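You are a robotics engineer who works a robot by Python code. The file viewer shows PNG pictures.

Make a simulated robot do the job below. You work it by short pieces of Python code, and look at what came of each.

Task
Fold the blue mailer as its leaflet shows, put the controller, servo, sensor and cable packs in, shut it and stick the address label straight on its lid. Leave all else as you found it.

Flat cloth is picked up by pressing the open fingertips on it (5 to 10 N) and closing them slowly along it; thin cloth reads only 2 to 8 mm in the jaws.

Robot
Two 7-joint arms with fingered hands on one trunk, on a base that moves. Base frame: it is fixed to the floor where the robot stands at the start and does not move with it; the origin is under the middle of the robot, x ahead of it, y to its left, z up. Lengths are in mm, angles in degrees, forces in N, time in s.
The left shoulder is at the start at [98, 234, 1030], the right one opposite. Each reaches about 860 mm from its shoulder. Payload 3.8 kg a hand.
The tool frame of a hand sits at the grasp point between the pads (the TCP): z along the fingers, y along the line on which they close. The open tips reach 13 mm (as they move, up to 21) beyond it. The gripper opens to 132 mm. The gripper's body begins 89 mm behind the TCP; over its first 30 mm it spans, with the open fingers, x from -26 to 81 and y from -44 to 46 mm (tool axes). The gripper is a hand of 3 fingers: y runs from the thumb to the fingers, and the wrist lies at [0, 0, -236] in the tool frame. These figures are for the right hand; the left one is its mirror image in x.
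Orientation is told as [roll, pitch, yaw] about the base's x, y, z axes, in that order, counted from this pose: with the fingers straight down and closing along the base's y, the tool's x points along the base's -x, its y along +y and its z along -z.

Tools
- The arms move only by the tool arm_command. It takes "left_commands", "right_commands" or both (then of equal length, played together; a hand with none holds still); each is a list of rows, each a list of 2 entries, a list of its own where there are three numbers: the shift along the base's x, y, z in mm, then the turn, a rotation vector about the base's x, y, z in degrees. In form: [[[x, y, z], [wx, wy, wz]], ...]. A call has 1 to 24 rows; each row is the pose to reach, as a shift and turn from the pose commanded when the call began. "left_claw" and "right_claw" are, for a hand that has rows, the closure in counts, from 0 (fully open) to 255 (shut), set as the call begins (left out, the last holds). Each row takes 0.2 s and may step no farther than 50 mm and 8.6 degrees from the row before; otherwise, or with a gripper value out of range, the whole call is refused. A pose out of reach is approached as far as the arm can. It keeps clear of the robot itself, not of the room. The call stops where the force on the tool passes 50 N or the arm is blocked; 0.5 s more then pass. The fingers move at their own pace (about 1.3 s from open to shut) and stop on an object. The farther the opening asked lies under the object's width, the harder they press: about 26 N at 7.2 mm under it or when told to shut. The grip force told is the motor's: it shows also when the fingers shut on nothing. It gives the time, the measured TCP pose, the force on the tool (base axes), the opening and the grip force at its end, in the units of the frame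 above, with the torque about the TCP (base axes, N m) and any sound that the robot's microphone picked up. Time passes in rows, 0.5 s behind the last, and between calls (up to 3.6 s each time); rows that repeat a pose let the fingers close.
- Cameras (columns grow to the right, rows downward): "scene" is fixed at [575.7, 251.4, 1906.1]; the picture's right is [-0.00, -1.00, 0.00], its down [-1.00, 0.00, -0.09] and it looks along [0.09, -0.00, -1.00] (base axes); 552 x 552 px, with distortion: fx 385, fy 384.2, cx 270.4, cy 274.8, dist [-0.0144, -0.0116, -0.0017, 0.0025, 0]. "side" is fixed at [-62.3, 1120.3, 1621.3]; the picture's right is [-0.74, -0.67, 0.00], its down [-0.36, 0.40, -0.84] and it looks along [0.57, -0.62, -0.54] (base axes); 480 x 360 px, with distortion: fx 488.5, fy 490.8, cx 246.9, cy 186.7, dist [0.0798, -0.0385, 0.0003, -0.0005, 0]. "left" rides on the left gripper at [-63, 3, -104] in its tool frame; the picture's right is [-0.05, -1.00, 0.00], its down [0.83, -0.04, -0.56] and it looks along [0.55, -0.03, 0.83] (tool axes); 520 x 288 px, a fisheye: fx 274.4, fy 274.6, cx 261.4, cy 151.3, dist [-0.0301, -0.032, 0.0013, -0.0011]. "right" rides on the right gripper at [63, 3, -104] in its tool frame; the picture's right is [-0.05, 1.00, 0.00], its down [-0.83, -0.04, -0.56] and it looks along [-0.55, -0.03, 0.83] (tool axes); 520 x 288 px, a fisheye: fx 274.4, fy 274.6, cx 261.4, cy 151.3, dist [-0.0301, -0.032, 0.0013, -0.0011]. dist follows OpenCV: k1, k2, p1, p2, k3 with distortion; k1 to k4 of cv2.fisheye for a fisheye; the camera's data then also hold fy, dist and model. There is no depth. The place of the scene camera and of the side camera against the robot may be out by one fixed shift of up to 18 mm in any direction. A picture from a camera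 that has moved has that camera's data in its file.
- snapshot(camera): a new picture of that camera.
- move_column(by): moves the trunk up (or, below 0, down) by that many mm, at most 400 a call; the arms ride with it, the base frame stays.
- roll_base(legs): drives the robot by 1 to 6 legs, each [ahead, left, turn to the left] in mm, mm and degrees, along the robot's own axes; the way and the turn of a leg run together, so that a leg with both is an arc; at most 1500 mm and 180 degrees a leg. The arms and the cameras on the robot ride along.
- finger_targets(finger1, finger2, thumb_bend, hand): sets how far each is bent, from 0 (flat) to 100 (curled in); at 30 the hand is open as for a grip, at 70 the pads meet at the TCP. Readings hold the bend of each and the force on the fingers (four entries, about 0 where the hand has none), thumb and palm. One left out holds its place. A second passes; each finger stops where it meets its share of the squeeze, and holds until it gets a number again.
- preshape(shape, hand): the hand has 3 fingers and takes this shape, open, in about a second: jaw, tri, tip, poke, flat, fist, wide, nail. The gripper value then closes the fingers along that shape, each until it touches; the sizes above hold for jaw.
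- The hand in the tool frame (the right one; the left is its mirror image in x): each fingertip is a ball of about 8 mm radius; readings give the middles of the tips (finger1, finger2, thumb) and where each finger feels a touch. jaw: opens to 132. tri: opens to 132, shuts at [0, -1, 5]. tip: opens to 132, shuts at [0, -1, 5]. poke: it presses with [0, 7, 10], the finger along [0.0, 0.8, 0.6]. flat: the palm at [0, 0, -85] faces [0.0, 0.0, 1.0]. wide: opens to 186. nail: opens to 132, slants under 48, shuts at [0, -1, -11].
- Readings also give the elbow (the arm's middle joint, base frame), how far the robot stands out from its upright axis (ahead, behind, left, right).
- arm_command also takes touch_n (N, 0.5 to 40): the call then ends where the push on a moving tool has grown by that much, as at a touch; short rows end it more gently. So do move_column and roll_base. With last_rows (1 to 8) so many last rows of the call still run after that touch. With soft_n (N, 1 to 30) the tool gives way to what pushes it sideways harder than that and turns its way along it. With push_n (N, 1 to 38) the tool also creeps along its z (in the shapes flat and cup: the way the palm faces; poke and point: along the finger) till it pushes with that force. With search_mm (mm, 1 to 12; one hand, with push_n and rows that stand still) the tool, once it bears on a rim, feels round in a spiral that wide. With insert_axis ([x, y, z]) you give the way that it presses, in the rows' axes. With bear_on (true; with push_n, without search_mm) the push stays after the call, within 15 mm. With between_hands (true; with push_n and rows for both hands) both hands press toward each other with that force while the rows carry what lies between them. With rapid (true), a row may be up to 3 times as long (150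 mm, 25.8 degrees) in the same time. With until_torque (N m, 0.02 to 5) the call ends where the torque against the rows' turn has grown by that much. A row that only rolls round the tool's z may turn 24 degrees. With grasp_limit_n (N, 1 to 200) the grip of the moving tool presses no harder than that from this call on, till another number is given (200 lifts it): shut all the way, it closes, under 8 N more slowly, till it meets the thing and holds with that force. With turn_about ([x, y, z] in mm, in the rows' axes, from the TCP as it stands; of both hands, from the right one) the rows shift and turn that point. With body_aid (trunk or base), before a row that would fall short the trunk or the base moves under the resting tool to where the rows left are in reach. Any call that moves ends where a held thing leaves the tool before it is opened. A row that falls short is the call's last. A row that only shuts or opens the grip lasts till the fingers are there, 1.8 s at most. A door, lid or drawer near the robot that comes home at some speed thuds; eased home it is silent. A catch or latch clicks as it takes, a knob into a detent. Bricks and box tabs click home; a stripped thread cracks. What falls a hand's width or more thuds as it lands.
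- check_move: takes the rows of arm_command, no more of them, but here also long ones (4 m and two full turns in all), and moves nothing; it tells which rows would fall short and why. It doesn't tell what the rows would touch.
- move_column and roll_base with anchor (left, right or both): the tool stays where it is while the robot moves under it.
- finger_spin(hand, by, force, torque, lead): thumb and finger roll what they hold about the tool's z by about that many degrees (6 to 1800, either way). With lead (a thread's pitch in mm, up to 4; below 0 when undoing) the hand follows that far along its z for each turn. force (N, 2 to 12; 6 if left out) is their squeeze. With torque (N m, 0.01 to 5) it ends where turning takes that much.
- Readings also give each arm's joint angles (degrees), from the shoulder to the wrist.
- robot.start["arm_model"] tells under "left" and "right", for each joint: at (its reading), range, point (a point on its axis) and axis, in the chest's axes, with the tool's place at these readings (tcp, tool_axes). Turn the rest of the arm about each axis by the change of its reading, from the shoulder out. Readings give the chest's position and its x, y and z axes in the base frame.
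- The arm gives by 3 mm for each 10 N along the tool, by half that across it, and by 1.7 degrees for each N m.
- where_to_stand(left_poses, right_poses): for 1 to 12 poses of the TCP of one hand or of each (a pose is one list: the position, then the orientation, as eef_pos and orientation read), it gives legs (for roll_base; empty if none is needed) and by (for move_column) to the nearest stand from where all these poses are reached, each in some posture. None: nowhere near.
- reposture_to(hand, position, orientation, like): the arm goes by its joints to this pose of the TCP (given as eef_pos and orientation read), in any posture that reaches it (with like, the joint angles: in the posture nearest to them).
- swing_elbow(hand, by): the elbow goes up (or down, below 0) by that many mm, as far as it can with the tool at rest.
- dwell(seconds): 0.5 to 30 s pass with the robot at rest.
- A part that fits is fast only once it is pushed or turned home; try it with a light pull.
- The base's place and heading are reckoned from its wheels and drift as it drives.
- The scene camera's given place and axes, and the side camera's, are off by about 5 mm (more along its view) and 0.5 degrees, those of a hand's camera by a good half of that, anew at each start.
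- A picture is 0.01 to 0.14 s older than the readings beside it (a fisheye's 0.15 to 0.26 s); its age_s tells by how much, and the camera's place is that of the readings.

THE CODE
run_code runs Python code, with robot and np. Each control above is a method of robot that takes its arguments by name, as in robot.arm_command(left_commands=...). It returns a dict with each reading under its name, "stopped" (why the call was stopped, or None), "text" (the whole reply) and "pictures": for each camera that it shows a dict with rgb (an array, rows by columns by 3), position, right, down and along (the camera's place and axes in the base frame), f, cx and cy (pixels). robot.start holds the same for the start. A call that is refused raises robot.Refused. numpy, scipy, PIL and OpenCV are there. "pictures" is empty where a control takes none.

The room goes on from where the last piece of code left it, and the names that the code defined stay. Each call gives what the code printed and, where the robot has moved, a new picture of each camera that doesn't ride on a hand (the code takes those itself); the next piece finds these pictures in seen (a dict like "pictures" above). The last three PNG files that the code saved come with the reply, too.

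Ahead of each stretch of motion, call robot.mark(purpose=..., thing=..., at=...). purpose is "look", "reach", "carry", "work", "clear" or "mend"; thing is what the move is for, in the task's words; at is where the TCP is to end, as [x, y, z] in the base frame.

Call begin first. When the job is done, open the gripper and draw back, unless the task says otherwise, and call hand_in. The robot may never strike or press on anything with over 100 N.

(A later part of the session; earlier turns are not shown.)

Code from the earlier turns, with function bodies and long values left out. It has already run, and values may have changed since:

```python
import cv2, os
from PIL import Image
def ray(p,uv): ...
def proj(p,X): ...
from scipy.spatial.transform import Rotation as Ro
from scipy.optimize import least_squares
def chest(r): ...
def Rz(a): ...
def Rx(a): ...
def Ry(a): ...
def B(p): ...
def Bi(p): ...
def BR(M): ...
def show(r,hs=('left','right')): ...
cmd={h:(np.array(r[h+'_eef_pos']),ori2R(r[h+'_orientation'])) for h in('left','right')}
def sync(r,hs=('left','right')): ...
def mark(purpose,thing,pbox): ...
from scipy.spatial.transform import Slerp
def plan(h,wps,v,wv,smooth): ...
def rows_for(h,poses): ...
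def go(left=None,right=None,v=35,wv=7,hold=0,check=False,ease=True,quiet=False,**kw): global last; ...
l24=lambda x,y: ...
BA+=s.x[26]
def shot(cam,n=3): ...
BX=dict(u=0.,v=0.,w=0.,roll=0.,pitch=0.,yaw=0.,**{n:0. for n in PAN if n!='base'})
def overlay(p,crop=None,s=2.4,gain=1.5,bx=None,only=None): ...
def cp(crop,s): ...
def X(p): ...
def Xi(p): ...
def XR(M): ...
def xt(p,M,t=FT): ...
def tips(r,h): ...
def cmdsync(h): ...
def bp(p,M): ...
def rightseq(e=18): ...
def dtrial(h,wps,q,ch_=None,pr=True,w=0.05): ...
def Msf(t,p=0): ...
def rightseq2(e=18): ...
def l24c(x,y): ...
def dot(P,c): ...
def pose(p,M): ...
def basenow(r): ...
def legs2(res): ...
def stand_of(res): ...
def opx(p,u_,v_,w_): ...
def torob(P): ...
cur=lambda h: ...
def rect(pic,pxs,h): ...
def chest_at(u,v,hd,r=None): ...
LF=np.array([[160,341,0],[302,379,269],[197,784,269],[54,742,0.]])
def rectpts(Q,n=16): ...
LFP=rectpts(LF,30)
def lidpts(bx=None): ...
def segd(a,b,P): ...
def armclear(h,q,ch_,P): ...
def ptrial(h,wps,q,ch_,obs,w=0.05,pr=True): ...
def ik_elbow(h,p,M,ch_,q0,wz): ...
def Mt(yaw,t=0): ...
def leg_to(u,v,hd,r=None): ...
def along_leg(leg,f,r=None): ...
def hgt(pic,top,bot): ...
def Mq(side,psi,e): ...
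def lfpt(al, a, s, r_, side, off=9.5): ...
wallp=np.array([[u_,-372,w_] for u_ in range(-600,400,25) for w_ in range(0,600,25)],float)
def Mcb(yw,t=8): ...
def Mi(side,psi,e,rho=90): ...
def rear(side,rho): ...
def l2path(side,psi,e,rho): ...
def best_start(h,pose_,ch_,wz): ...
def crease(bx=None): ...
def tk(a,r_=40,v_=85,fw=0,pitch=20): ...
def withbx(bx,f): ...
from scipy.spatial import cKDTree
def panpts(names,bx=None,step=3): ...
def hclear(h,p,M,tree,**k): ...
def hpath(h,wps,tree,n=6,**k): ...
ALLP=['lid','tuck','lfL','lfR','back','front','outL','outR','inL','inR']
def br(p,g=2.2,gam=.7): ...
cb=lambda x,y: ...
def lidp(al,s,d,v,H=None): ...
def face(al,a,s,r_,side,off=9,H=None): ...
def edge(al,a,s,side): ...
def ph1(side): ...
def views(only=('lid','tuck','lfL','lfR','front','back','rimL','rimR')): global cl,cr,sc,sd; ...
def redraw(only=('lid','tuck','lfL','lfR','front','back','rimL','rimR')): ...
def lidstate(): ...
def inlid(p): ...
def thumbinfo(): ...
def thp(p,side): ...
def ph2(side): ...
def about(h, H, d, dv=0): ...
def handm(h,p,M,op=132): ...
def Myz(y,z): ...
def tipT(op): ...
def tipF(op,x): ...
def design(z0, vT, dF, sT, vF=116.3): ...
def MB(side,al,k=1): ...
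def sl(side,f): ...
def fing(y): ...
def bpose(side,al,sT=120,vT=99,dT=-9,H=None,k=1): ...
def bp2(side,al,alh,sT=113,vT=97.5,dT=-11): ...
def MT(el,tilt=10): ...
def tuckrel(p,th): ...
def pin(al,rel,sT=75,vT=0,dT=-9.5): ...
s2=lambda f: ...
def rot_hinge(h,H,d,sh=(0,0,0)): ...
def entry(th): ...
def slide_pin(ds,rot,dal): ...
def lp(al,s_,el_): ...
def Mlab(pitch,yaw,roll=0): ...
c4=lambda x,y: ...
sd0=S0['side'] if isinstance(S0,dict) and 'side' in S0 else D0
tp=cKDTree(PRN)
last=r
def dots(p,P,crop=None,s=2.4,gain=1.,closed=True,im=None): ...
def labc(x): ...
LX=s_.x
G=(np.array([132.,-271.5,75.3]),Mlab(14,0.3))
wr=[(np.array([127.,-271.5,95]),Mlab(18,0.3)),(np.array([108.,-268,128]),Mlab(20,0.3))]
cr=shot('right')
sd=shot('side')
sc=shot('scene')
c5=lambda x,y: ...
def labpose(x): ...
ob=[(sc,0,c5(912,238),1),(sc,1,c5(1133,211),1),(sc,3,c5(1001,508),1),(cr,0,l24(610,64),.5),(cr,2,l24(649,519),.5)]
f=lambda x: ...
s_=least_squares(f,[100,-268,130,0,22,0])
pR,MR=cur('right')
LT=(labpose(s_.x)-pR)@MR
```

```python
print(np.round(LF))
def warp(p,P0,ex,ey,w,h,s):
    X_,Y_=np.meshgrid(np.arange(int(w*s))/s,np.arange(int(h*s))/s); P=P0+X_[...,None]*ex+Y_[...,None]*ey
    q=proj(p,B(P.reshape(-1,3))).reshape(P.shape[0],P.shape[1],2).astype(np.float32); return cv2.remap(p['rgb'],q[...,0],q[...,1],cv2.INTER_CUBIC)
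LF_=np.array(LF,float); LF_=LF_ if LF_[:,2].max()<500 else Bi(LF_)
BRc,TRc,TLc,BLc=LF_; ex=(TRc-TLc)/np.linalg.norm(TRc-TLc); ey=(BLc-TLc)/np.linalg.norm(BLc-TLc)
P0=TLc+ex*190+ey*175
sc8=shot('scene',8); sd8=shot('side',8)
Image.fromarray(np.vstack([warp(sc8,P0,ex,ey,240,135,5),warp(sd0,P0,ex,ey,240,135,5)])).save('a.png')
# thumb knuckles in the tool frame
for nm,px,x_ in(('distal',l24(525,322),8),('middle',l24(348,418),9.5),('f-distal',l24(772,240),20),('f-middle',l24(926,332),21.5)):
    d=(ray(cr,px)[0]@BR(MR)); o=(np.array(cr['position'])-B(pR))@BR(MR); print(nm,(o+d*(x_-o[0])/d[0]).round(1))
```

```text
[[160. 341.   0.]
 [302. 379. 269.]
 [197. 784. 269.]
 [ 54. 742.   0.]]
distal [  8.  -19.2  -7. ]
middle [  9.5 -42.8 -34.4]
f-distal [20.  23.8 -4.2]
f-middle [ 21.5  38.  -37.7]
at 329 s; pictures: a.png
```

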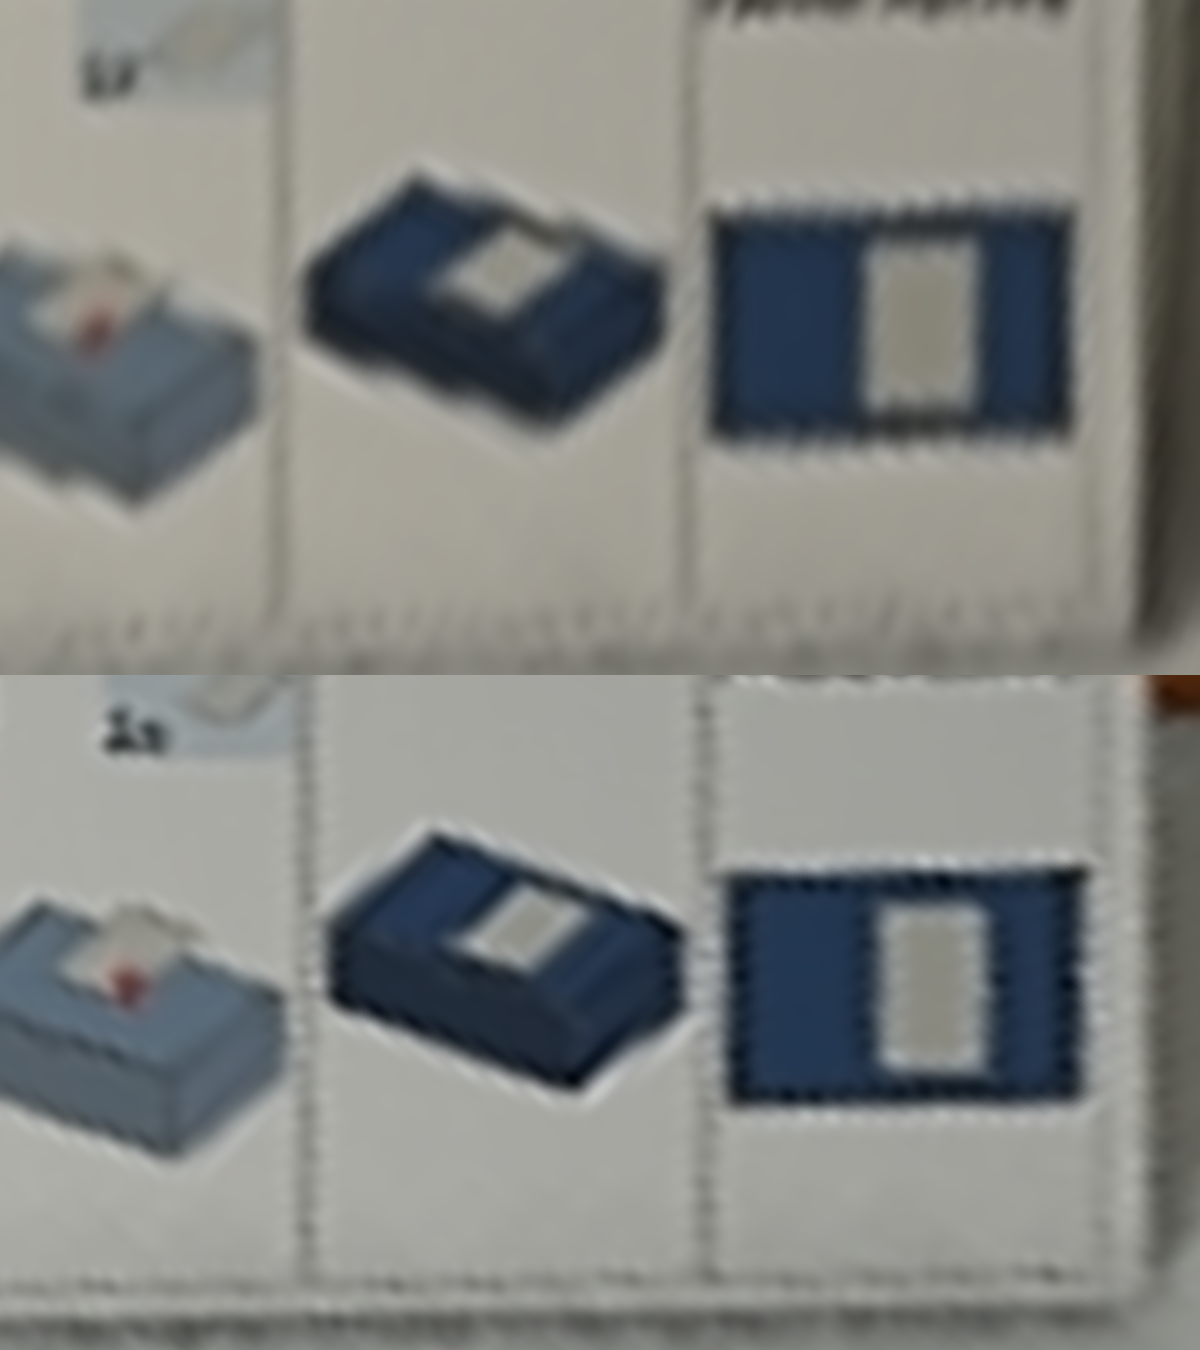

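```python
LW=77.6; FAR=np.array([59.,-18.4,LW]); PV=np.array([0,0,4.]); LL=102.3
def place(phi,inc,dz=0,sh=(0,0,0),yaw=0.7):
    M=Mlab(phi,yaw); i=np.radians(inc); return xt(FAR+[-LL*np.cos(i),0,LL*np.sin(i)+dz]+sh,M,PV)
WR=[(np.array([92.,-245,160]),Mlab(22,-2)),(np.array([25.,-90,185]),Mlab(26,-9)),place(28,30.5,45,(0,-25,0)),place(28,30.5,12)]
q=ptrial('right',[cur('right')]+WR+[place(28,30.5),place(35,19),place(35,19,12,(-32,0,0)),place(35,19,50,(-60,-40,0))],last['right_joint angles'],chest(last),{'wall':wallp})
MP_=Myz((0,.82,-.57),(.17,-.57,-.81)); print(MP_.round(2))
FF=np.array([12.,74,5]); print((MP_@FF).round(),(MP_@[-12,74,5]).round())
def press(u_,v_,w_,M=None): return xt([u_,v_,w_],MP_ if M is None else M,FF)
pl,Ml_=cur('left'); Mloc=Rz(-BX['yaw'])@Ml_; S_=Slerp([0,1],Ro.from_matrix([Mloc,MP_])); s2=lambda f:S_(f).as_matrix()
WL=[bp(Xi(pl)+[8,10,30],s2(.1)),bp([10,25,165],s2(.55)),press(60,28,118)]
tb=cKDTree(panpts(ALLP)); hpath('left',[cur('left')]+WL[:1],tb,op=60); hpath('left',WL+[press(48,-19,92)],tb,op=132)
ql=ptrial('left',[cur('left')]+WL+[press(48,-19,88),press(48,-38,86),press(-45,-38,86),press(-45,0,86)],last['left_joint angles'],chest(last),{'leaf':LFP})
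def hh(a,b,opa,opb):
    A=handm('left',*a,op=opa); Bm=handm('right',*b,op=opb); PB=np.vstack([v_[0] for v_ in Bm.values()]); RB=np.concatenate([v_[1] for v_ in Bm.values()])
    return {k:int((np.linalg.norm(P[:,None]-PB[None],axis=2)-R[:,None]-RB[None]).min()) for k,(P,R) in A.items()}
print(hh(WL[-1],WR[-2],132,0)); print(hh(press(48,-19,88),place(35,19),132,0)); print(hclear('right',*place(35,19),tb,op=12))
go(left=WL,right=WR,v=25,check=True)
```

```text
[ 110. -268.  128.] [ 77.  58. -75.  60.  -9.  -1.  99.] 0.0 wr [-112. -270.  209.] el [-392. -250.  312.] {'wall': 44}
[  92. -245.  160.] [ 86.  65. -88.  76.   2. -13.  99.] 0.1 wr [-127. -237.  248.] el [-402. -264.  363.] {'wall': 45}
[ 25. -90. 185.] [ 95.  64. -91. 110.  15. -54.  98.] 0.0 wr [-185.  -57.  289.] el [-384. -252.  397.] {'wall': 46}
[-36.  53. 176.] [ 97.  44. -89. 121.  19. -88. 106.] 0.0 wr [-238.  104.  287.] el [-307. -174.  371.] {'wall': 69}
[-29.  78. 143.] [ 95.  38. -91. 115.  15. -89. 108.] 0.0 wr [-232.  129.  254.] el [-293. -149.  346.] {'wall': 163}
[-29.  78. 131.] [ 94.  37. -92. 114.  14. -88. 109.] 0.0 wr [-232.  129.  242.] el [-293. -148.  339.] {'wall': 165}
[-38.  80. 113.] [ 93.  38. -90. 114.  21. -85. 107.] 0.0 wr [-225.  127.  249.] el [-294. -150.  339.] {'wall': 163}
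[-68.  88. 125.] [ 94.  38. -90. 120.  22. -92. 109.] 0.0 wr [-256.  135.  261.] el [-294. -150.  342.] {'wall': 162}
[-106.   56.  163.] [ 96.  47. -88. 132.  25. -95. 109.] 0.0 wr [-294.  104.  299.] el [-315. -186.  369.] {'wall': 126}
[[-1.   0.   0.2]
 [-0.1  0.8 -0.6]
 [-0.1 -0.6 -0.8]]
[-11.  57. -48.] [ 13.  59. -45.]
left [-58.   9. 133.] {'f1': 38, 'f1t': 27, 'f2': 41, 'f2t': 30, 'th': 13, 'tht': 5, 'palm': 98, 'cam': 99}
left [ 10.  25. 165.] {'f1': 55, 'f1t': 43, 'f2': 60, 'f2t': 48, 'th': 49, 'tht': 37, 'palm': 130, 'cam': 128}
left [ 71. -29. 166.] {'f1': 47, 'f1t': 37, 'f2': 43, 'f2t': 33, 'th': 110, 'tht': 100, 'palm': 137, 'cam': 160}
left [ 59. -76. 140.] {'f1': 21, 'f1t': 10, 'f2': 17, 'f2t': 6, 'th': 104, 'tht': 97, 'palm': 111, 'cam': 142}
[-57. 103. 103.] [105.  33. -89.  70. -69.  73.  55.] 0.0 wr [-13. 134. 333.] el [-121.  406.  396.] {'leaf': 308}
[-47. 111. 133.] [107.  37. -87.  75. -70.  73.  49.] 0.0 wr [-15. 148. 364.] el [-119.  424.  414.] {'leaf': 310}
[ 23. 109. 165.] [104.  43. -81.  74. -77.  64.   5.] 0.0 wr [ 17. 194. 385.] el [-117.  461.  410.] {'leaf': 277}
[ 68.  41. 166.] [ 98.  33. -70.  55. -73.  58. -50.] 0.0 wr [ 64. 181. 357.] el [-120.  417.  364.] {'leaf': 268}
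[ 44.  -1. 136.] [ 97.  27. -72.  52. -75.  54. -47.] 0.0 wr [ 40. 139. 327.] el [-127.  385.  350.] {'leaf': 290}
[ 40. -19. 134.] [ 98.  24. -73.  49. -75.  54. -47.] 0.0 wr [ 35. 120. 325.] el [-133.  367.  349.] {'leaf': 301}
[-50.   4. 134.] [ 98.  36. -79.  83. -88.  46. -20.] 0.0 wr [-55. 144. 325.] el [-118.  434.  365.] {'leaf': 308}
[-41.  41. 134.] [ 96.  42. -78.  87. -87.  46. -22.] 0.0 wr [-45. 181. 325.] el [-116.  468.  366.] {'leaf': 307}
{'f1': 102, 'f1t': 122, 'f2': 83, 'f2t': 105, 'th': 74, 'tht': 86, 'palm': 67, 'cam': 138}
{'f1': 73, 'f1t': 91, 'f2': 49, 'f2t': 69, 'th': 79, 'tht': 127, 'palm': 50, 'cam': 120}
{'f1': 48, 'f1t': 34, 'f2': 48, 'f2t': 34, 'th': 1, 'tht': 10, 'palm': 75, 'cam': 94}
every row is in reach
left fingertips at the last pose, as now bent (base frame): [[747.0, 150.0, 941.0], [724.0, 155.0, 933.0], [726.0, 90.0, 979.0]]
right fingertips at the last pose, as now bent (base frame): [[641.0, 179.0, 928.0], [638.0, 155.0, 928.0], [632.0, 168.0, 917.0]]
at 329 s; pictures: scene, side
```

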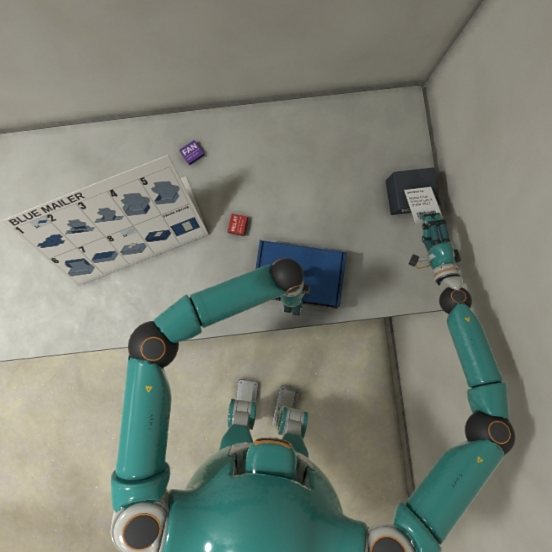

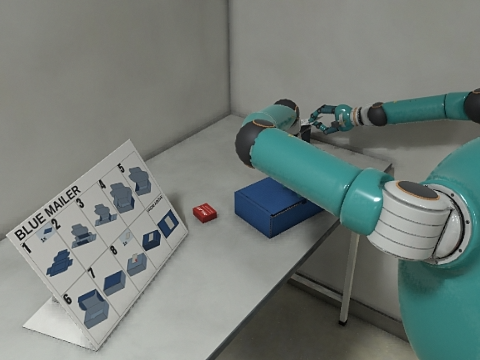

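```python
fl,_=plan('left',WL,25,7,True); fr_,_=plan('right',WR,25,7,True); worst=1e9
LG=np.array([(x_,-2,z_) for x_ in np.linspace(-38,38,7) for z_ in np.linspace(-10,106,9)])
for f_ in np.linspace(0,1,25):
    a=fl(f_); b=fr_(f_); a=(Bi(a[0]),Rz(-BA)@a[1]); b=(Bi(b[0]),Rz(-BA)@b[1]); LP=LG@b[1].T+b[0]
    A=handm('left',*a,op=132); PA=np.vstack([v_[0] for v_ in A.values()]); RA=np.concatenate([v_[1] for v_ in A.values()])
    c=[min(hh(a,b,132,0).values()),(np.linalg.norm(PA[:,None]-LP[None],axis=2)-RA[:,None]).min(),tb.query(LP)[0].min(),tp.query(LP)[0].min()-6]
    worst=np.minimum(worst,c)
print(worst)
assert worst[0]>20 and worst[1]>10 and worst[2]>8 and worst[3]>5
mark('carry','address label',WR[-1][0])
r=go(left=WL,right=WR,v=25,wv=7,left_claw=74)
sc=shot('scene',5); sd=shot('side'); cl=shot('left'); cr=shot('right')
def labnow(): p_,M_=cur('right'); return LT@M_.T+p_
TG=lambda:np.array([X([59,19,LW]),X([59,-57,LW]),X([-58,-57,LW]),X([-58,19,LW])])
def lview():
    o=('lid','rimL','rimR','front')
    Image.fromarray(dots(sc,labnow(),(230,210,380,330),7,im=overlay(sc,(230,210,380,330),7,1.2,only=o))).save('a.png')
    Image.fromarray(np.vstack([dots(p_,labnow(),im=overlay(p_,gain=1.1,only=o)) for p_ in(cl,cr)])).save('b.png')
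lview(); print(Xi(labnow()).round(1))
```

```text
[41.  15.8 14.4 15.9]
t 332.8 stopped: None
left box [ 69.7  41.5 166.2] ori [-35.6, -8.2, -2.7] F [ 0.5 -0.7 -0.6] open 132.0 ff [0.0, 0.1, 0.1, 0.1, 0.1, 0.1]
   q [97.3, 33.3, -69.8, 54.9, -73.6, 58.4, -49.8] elbow [-117.8  418.7  361.8] bend [30.0, 30.0, 29.0] tips [[-11.7, 73.5, 6.1], [12.2, 73.3, 5.7], [0.2, -74.9, 4.3]]
right box [-31.4  77.4 144.5] ori [61.9, -0.1, -98.0] F [-0.1  0.7  0. ] open 0.4 ff [4.5, 4.5, 0.1, 0.0, 8.9, 0.0]
   q [98.7, 37.9, -95.3, 115.7, 17.6, -87.9, 112.0] elbow [-289.3 -144.8  364.2] bend [71.0, 71.0, 71.0] tips [[11.3, 7.1, 4.3], [-12.2, 7.1, 4.5], [-1.0, -6.1, 2.8]]
right_touch [[11.7, 1.2, 4.1], [-10.8, 0.9, 3.7], [0.0, 0.3, 3.5]]
[[ 57.4  18.   89.9]
 [ 57.2 -58.   91.6]
 [-43.9 -56.4 150.5]
 [-43.7  19.6 148.8]]
at 333 s; pictures: scene, side, a.png, b.png
```

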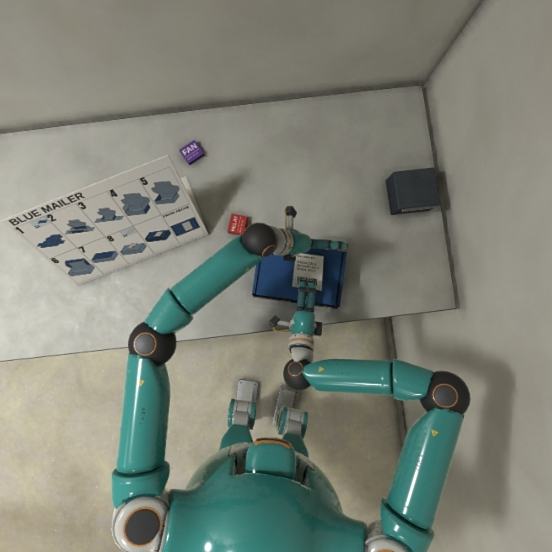

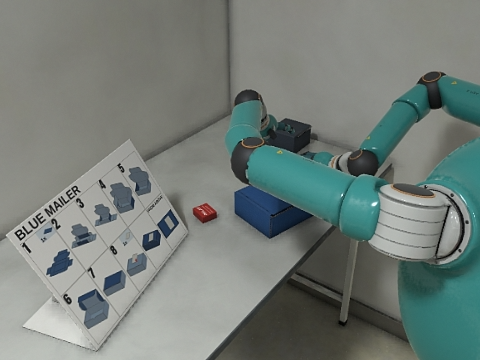

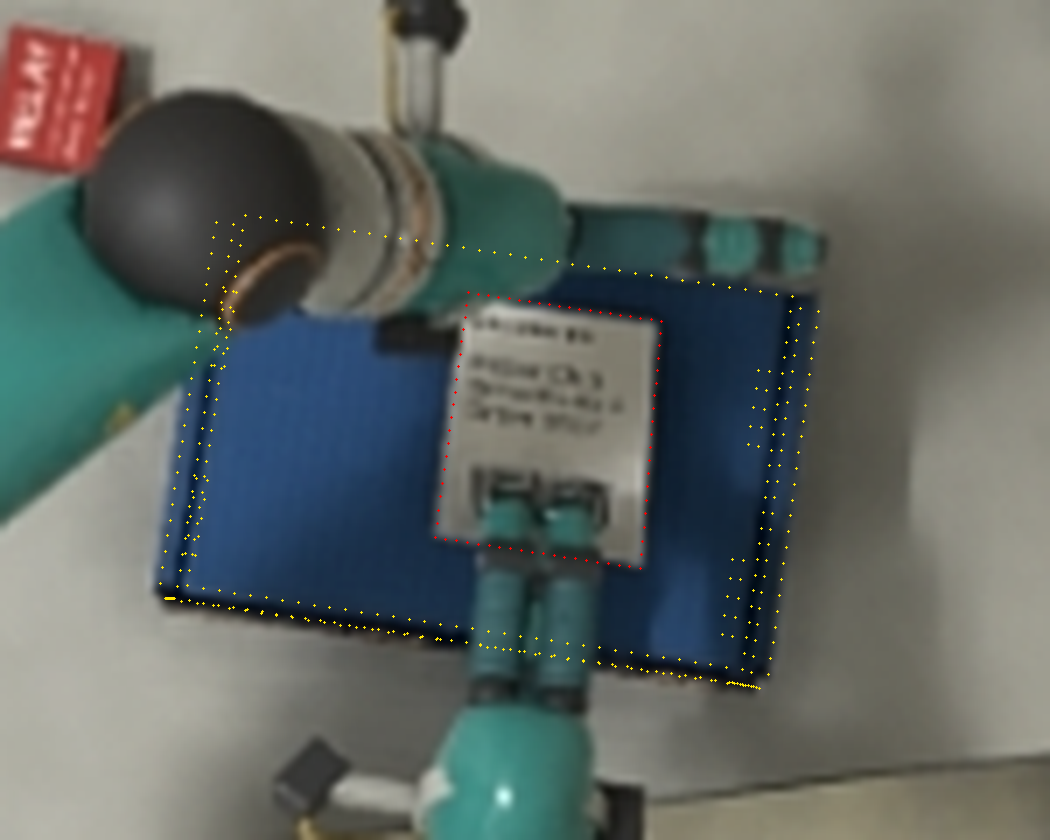

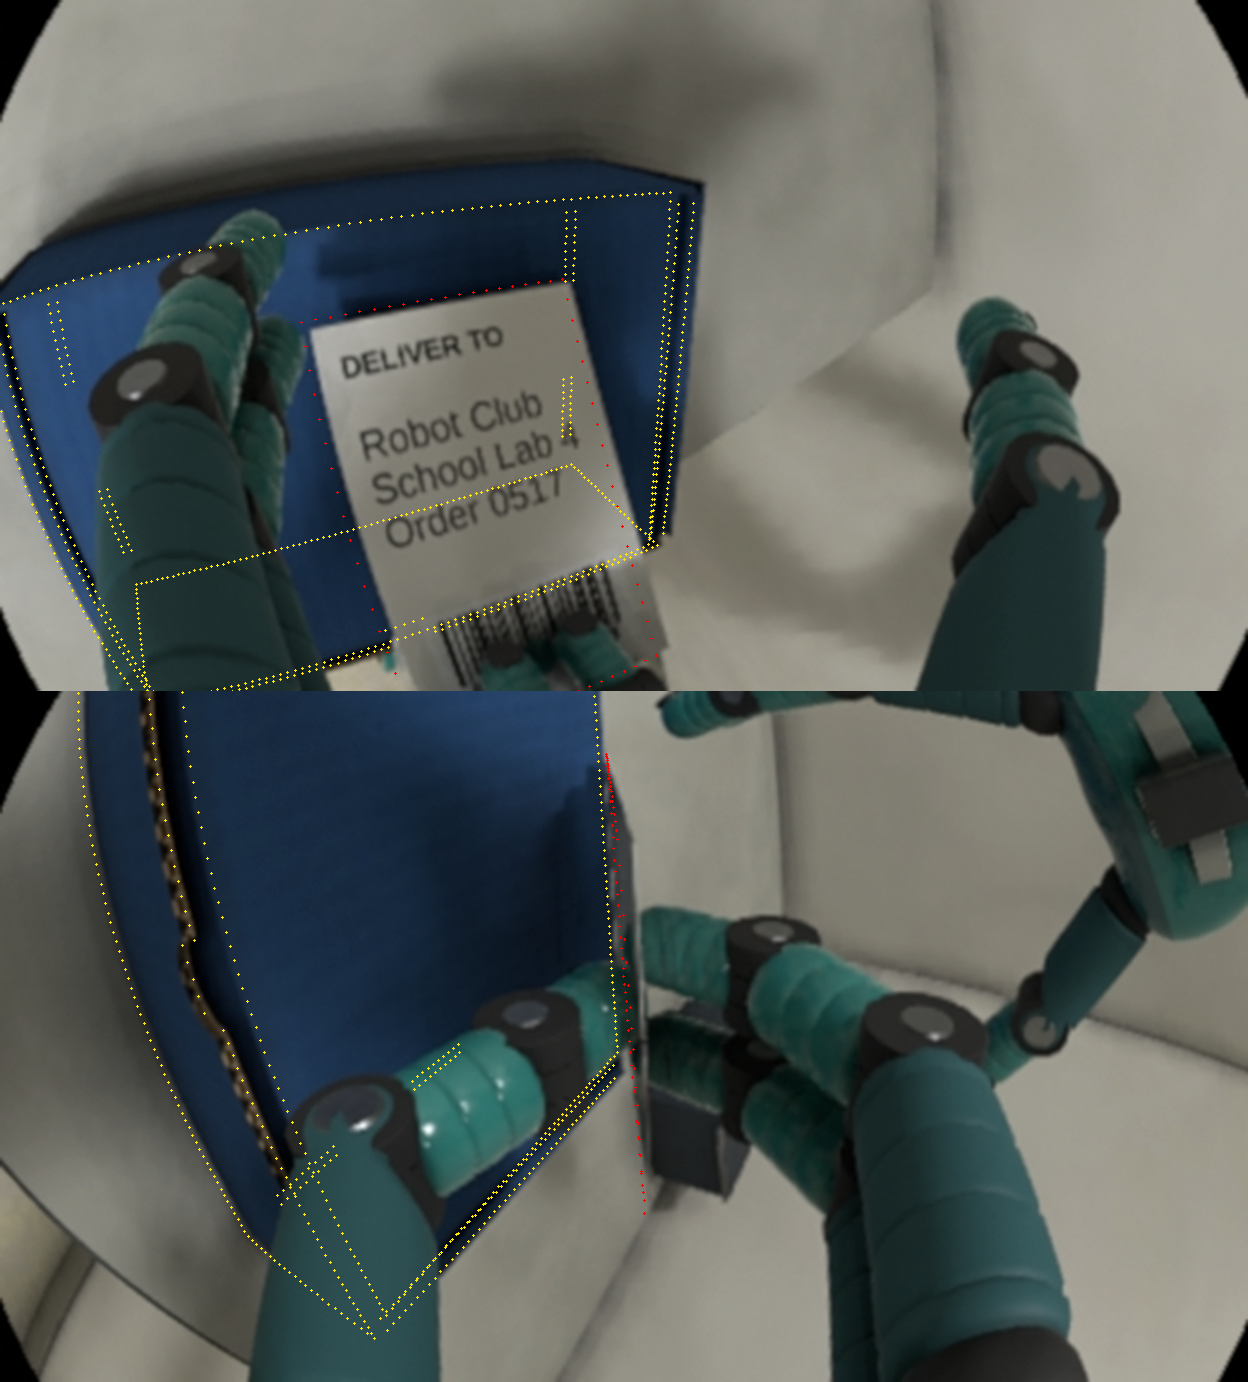

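```python
SH=(1.5,0.5,-.8)
WR=[place(28,30.5,0,SH),place(33,25,0,SH),place(38,20,0,SH)]
print(hclear('right',*WR[-1],tb,op=12))
mark('carry','address label',WR[-1][0])
r=go(left=[press(52,-8,112),press(51,-19,102)],right=WR,v=6,wv=3,touch_n=5)
if not r['stopped']:
    mark('work','address label (hold its far edge)',press(51,-19,89)[0])
    r=go(left=[press(51,-19,84)],v=2.5,touch_n=2.5,ease=False)
print(tips(last,'left').round(1))
sc=shot('scene',3); cl=shot('left'); cr=shot('right')
def labnow(): i=np.radians(20); n=np.array([-117*np.cos(i),0,117*np.sin(i)]); A=np.array([[59,19,LW],[59,-57,LW]]); return np.array([X(x) for x in(A[0],A[1],A[1]+n,A[0]+n)])
lview()
```

```text
{'f1': 48, 'f1t': 35, 'f2': 48, 'f2t': 35, 'th': 3, 'tht': 11, 'palm': 78, 'cam': 96}
t 335.4 stopped: None
left box [ 47.9  -0.9 150.3] ori [-35.6, -8.1, -2.7] F [-0.6 -0.4 -0.5] open 132.0 ff [0.0, 0.0, 0.1, 0.0, 0.0, 0.0]
   q [97.8, 27.0, -71.3, 51.6, -75.5, 55.8, -47.1] elbow [-129.7  385.6  355.2] bend [30.0, 30.0, 29.0] tips [[-11.7, 73.5, 6.1], [12.2, 73.3, 5.7], [0.2, -74.9, 4.3]]
right box [-34.7  80.3 115. ] ori [51.9, 0.0, -97.8] F [ 0.1 -0.5  0.1] open 0.4 ff [5.6, 5.3, 0.1, 0.0, 10.3, 0.2]
   q [97.7, 38.2, -93.2, 112.7, 27.1, -82.0, 108.2] elbow [-288.1 -144.8  363.6] bend [71.0, 71.0, 70.0] tips [[11.3, 7.1, 4.3], [-12.2, 7.1, 4.5], [-0.6, -7.9, 4.4]]
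right_touch [[11.8, 2.4, 5.7], [-11.5, 1.6, 6.3], [0.2, -0.6, 2.7]]
t 337.4 stopped: stopped in row 7 (left hand): the force on the tool changed by as much as was asked; the commanded pose now lies on the row's line, as far along as the tool got
left box [ 48.4  -0.7 139.4] ori [-35.6, -8.0, -2.7] F [0.8 0.6 0.5] open 131.6 ff [0.1, 0.4, 0.0, 0.1, 0.0, 0.0]
   q [97.1, 26.4, -71.5, 51.1, -75.8, 55.1, -47.6] elbow [-128.3  382.3  351.5] bend [30.0, 30.0, 29.0] tips [[-11.7, 73.5, 6.1], [12.2, 73.3, 5.7], [0.2, -74.9, 4.3]]
left_touch [None, [15.7, 80.6, 11.7], None]
right_touch [[11.9, 1.2, 6.2], [-10.7, 1.0, 6.8], [0.7, -1.3, 2.4]]
[[  75.1  -16.3   93.7]
 [  51.5  -18.7   90.9]
 [  63.3 -137.8  179.1]]
at 337 s; pictures: scene, side, a.png, b.png
```

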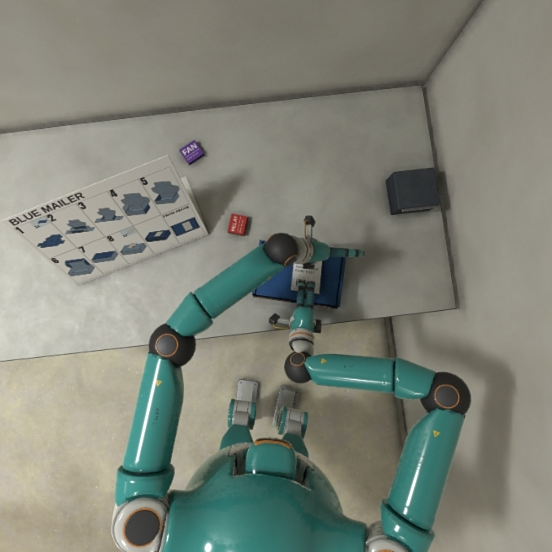

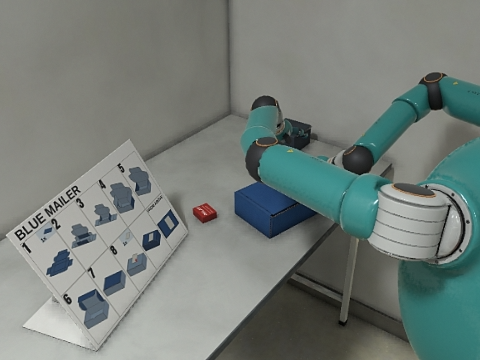

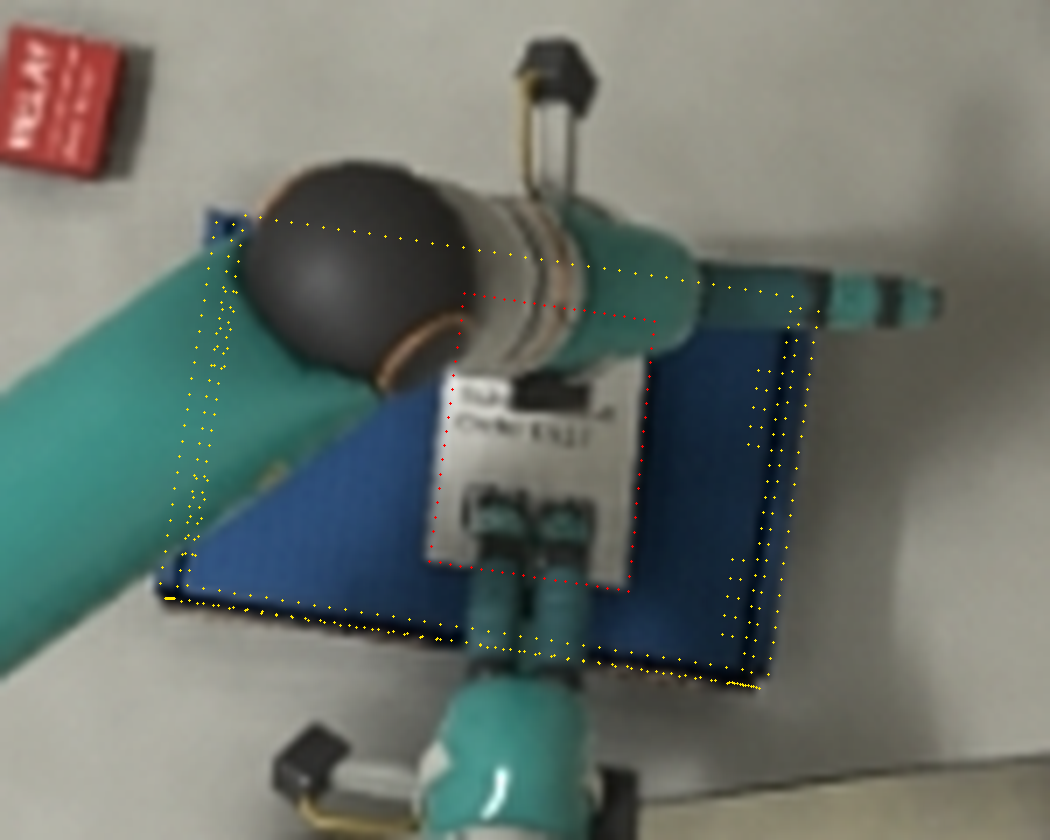

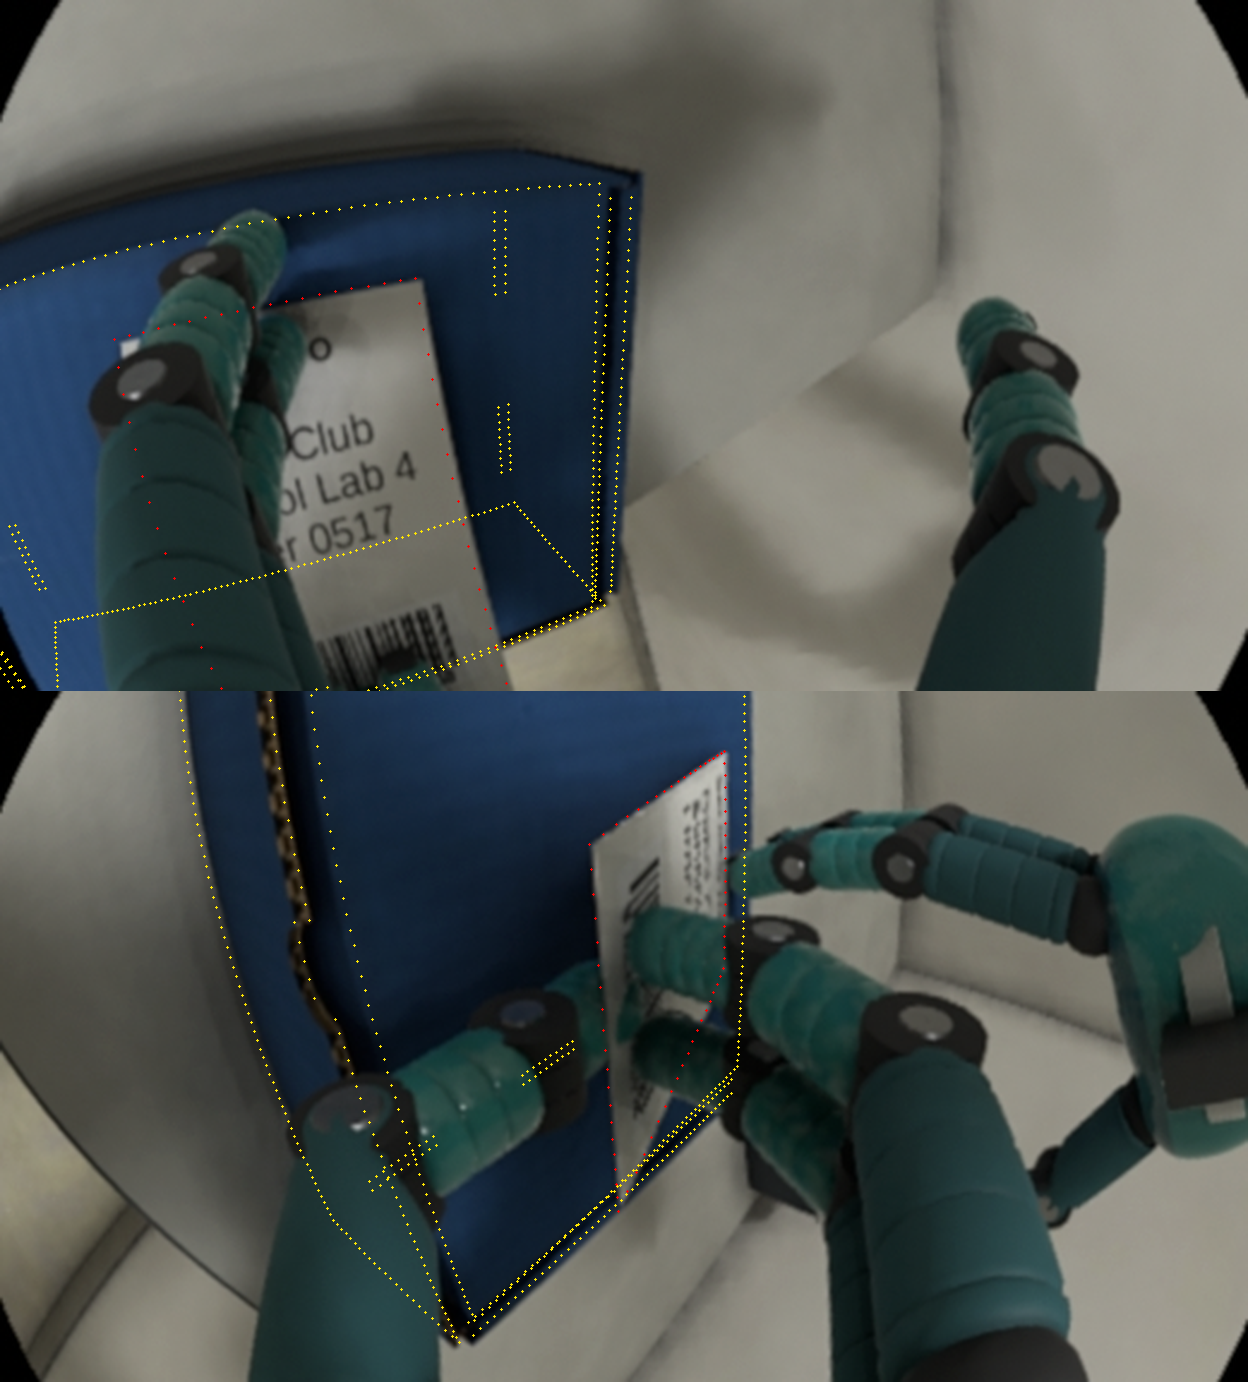

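```python
pc=lambda h:(Bi(cmd[h][0]),Rz(-BA)@cmd[h][1])
pL,ML=pc('left'); print(Xi(pL+ML@FF).round(1))
r=go(left=[(pL+[0,0,-1.8],ML)],ease=False,quiet=True); print(r['left_finger forces'])
pR,MR=pc('right'); dv=XR(np.eye(3))@np.array([-np.cos(np.radians(22)),0,np.sin(np.radians(22))])
mark('clear','address label',pR+dv*42)
ds=[0,1,6,15,26,36,42]; dl=[-1.8,-2,-2.2,-2.4,-2.8,-3.8,-4.4]
a_=rows_for('right',[(B(pR+dv*d),BR(MR)) for d in ds]); b_=rows_for('left',[(B(pL+[0,0,d]),BR(ML)) for d in dl])
r=robot.arm_command(left_commands=b_,right_commands=a_,right_claw=236); last=r
cmd['right']=(B(pR+dv*42),BR(MR)); cmd['left']=(B(pL+[0,0,dl[-1]]),BR(ML))
if r['stopped']: sync(r)
show(r); print(tips(last,'left').round(1))
sc=shot('scene',3); cl=shot('left'); cr=shot('right'); labnow=TG; lview()
```

```text
[ 51.6 -17.7  91. ]
[0.0, 4.1, 0.1, 0.0, 0.0, 0.0]
t 340.5 stopped: None
left box [ 47.9  -1.1 136.1] ori [-35.4, -7.9, -2.8] F [-0.1  1.8  3.8] open 131.9 ff [0.1, 2.6, 0.0, 0.0, 0.0, 0.1]
   q [96.8, 26.3, -71.6, 51.0, -75.9, 55.0, -47.6] elbow [-128.9  383.   347.4] bend [30.0, 29.0, 28.0] tips [[-11.7, 73.5, 6.1], [12.0, 74.8, 5.9], [0.2, -74.9, 4.3]]
right box [-74.   88.9 129.8] ori [51.9, 0.0, -97.8] F [-0.2 -0.6 -0.7] open 11.2 ff [0.1, 0.0, 0.1, 0.0, 0.0, 0.1]
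   q [97.9, 38.9, -91.7, 121.1, 27.9, -89.5, 110.6] elbow [-290.7 -148.1  365.1] bend [67.0, 68.0, 67.0] tips [[11.7, 13.0, 4.7], [-11.8, 11.8, 5.4], [0.3, -12.9, 2.7]]
left_touch [None, [16.1, 82.7, 11.3], None]
[[  74.8  -16.7   90.6]
 [  51.4  -17.9   86.8]
 [  63.  -138.4  175.6]]
at 341 s; pictures: scene, side, a.png, b.png
```

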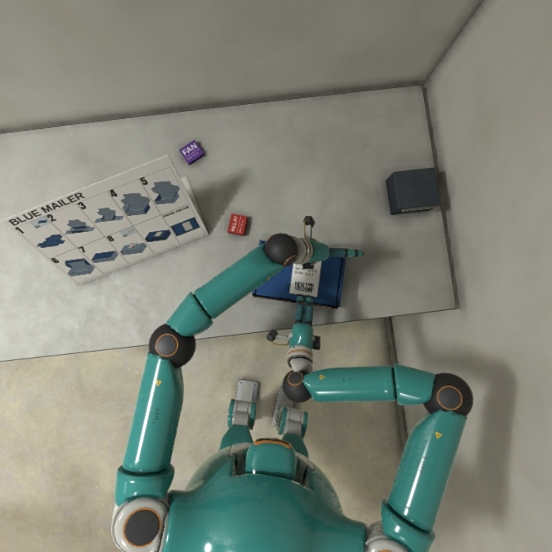

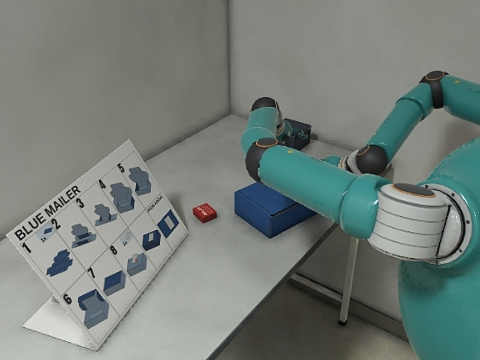

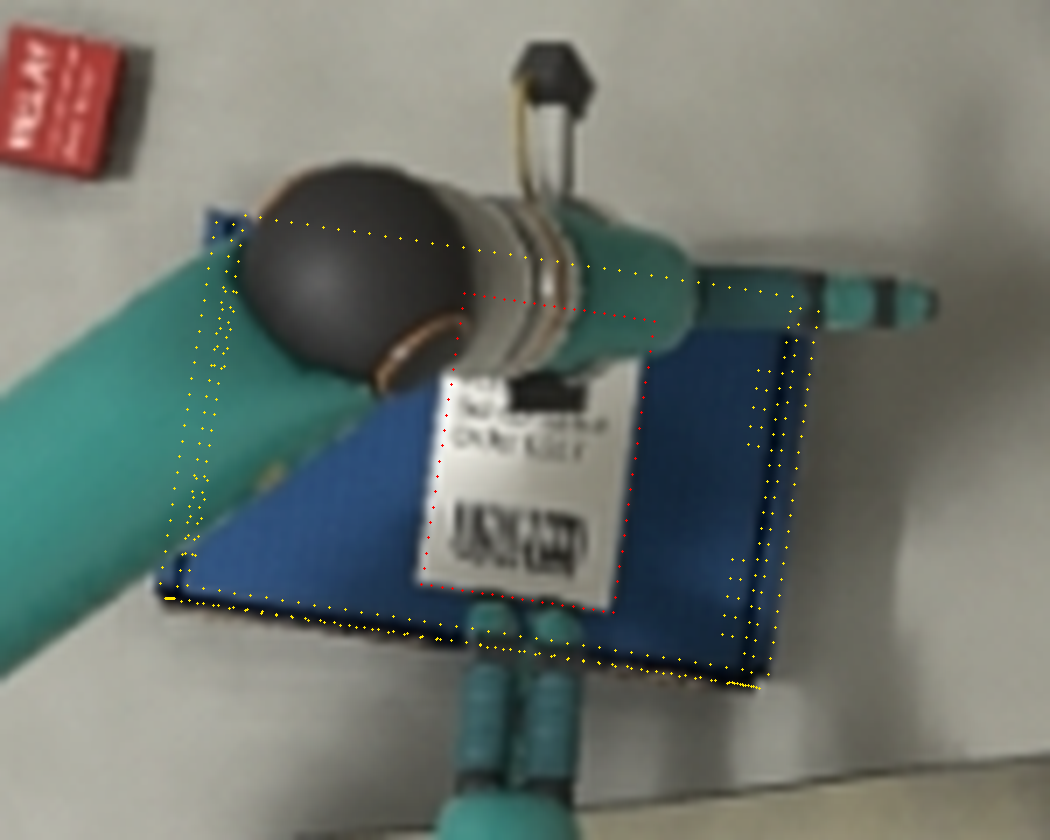

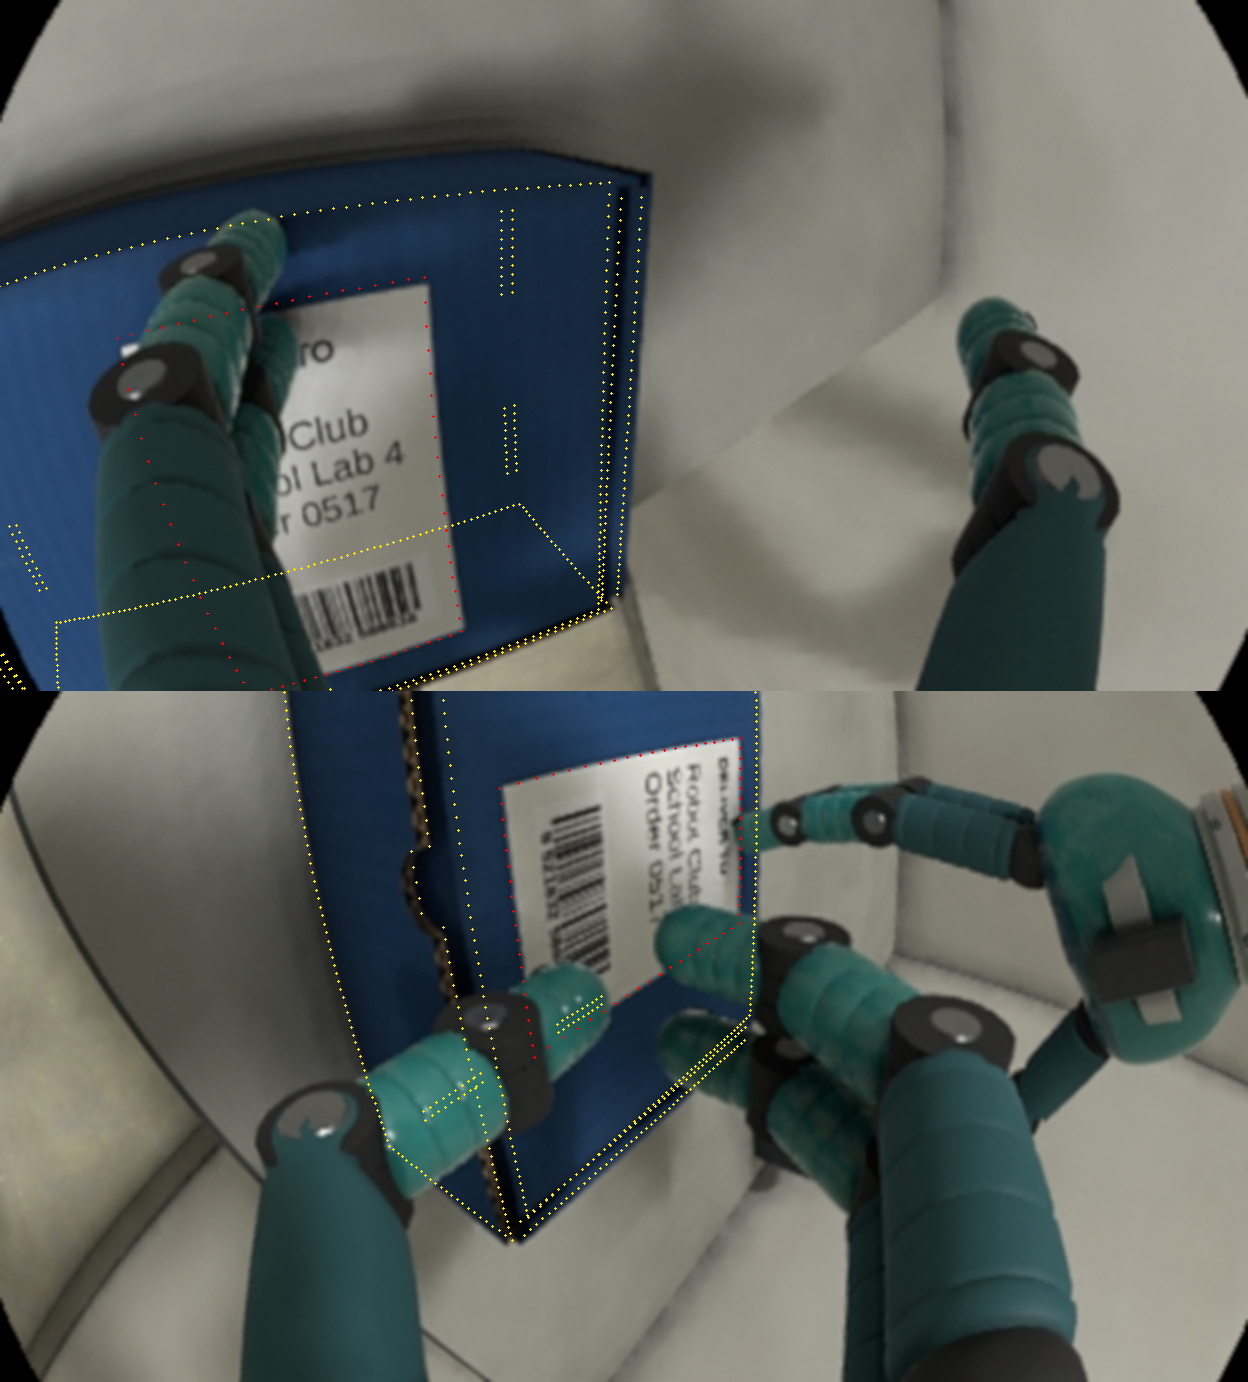

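```python
pR,MR=pc('right')
WR=[(pR+[-25,-50,45],Rz(6)@MR),(np.array([-75.,-105,235]),Mlab(35,18))]
ptrial('right',[cur('right')]+WR,last['right_joint angles'],chest(last),{'wall':wallp})
mark('clear','address label',WR[-1][0])
r=go(right=WR,v=28,right_claw=100,grasp_limit_n=200,quiet=True)
pL,ML=pc('left'); t0=Xi(pL+ML@FF); print(t0)
def shiftL(du,dv): p_,M_=pc('left'); return (p_+XR(np.eye(3))@np.array([du,dv,0.]),M_)
mark('work','address label (press it on)',shiftL(-96,-17)[0])
r=go(left=[shiftL(0,0)]*1,hold=3,push_n=6,quiet=True); cmdsync('left'); print(r['left_finger forces'],tips(r,'left').round(1))
t=tips(r,'left')[1]
r=go(left=[shiftL(45-t[0],-35-t[1]),shiftL(-45-t[0],-35-t[1])],v=10,push_n=6); cmdsync('left'); print(tips(r,'left').round(1))
sc=shot('scene',3); cl=shot('left'); cr=shot('right'); lview()
```

```text
[-74.  89. 130.] [ 98.  39. -92. 121.  28. -89. 111.] 0.0 wr [-254.  134.  276.] el [-292. -148.  366.] {'wall': 164}
[-98.  40. 175.] [101.  55. -91. 133.  29. -82. 104.] 0.0 wr [-282.   66.  320.] el [-342. -213.  409.] {'wall': 99}
[ -75. -105.  235.] [ 112.   90. -107.  120.   56.  -18.   50.] 0.2 wr [-259. -165.  370.] el [-508. -290.  479.] {'wall': 22}
[ 51.6 -17.7  86.6]
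left commanded [ 49.   -2.9 133.2] measured [ 49.   -1.3 135.8]
[0.0, 2.8, 0.0, 0.0, 0.0, 0.1] [[  75.6  -16.5   90.5]
 [  51.8  -17.4   87.3]
 [  64.4 -138.5  175. ]]
t 347.0 stopped: None
left box [-46.8   0.6 131.6] ori [-35.0, -8.7, -3.0] F [ 3.8 -1.5 10.7] open 132.0 ff [0.0, 10.2, 0.0, 0.0, 0.0, 0.1]
   q [97.1, 34.8, -78.5, 81.2, -88.7, 46.8, -20.6] elbow [-121.2  426.3  362.2] bend [30.0, 30.0, 29.0] tips [[-11.7, 73.5, 6.1], [11.9, 72.8, 5.9], [0.2, -74.9, 4.3]]
left_touch [None, [15.4, 80.0, 11.6], None]
left commanded [-49.7   0.  126.2] measured [-46.8   0.6 131.6]
[[ -16.4  -39.    86.8]
 [ -39.7  -41.7   83.7]
 [ -29.6 -161.4  170.6]]
at 347 s; pictures: scene, side, a.png, b.png
```

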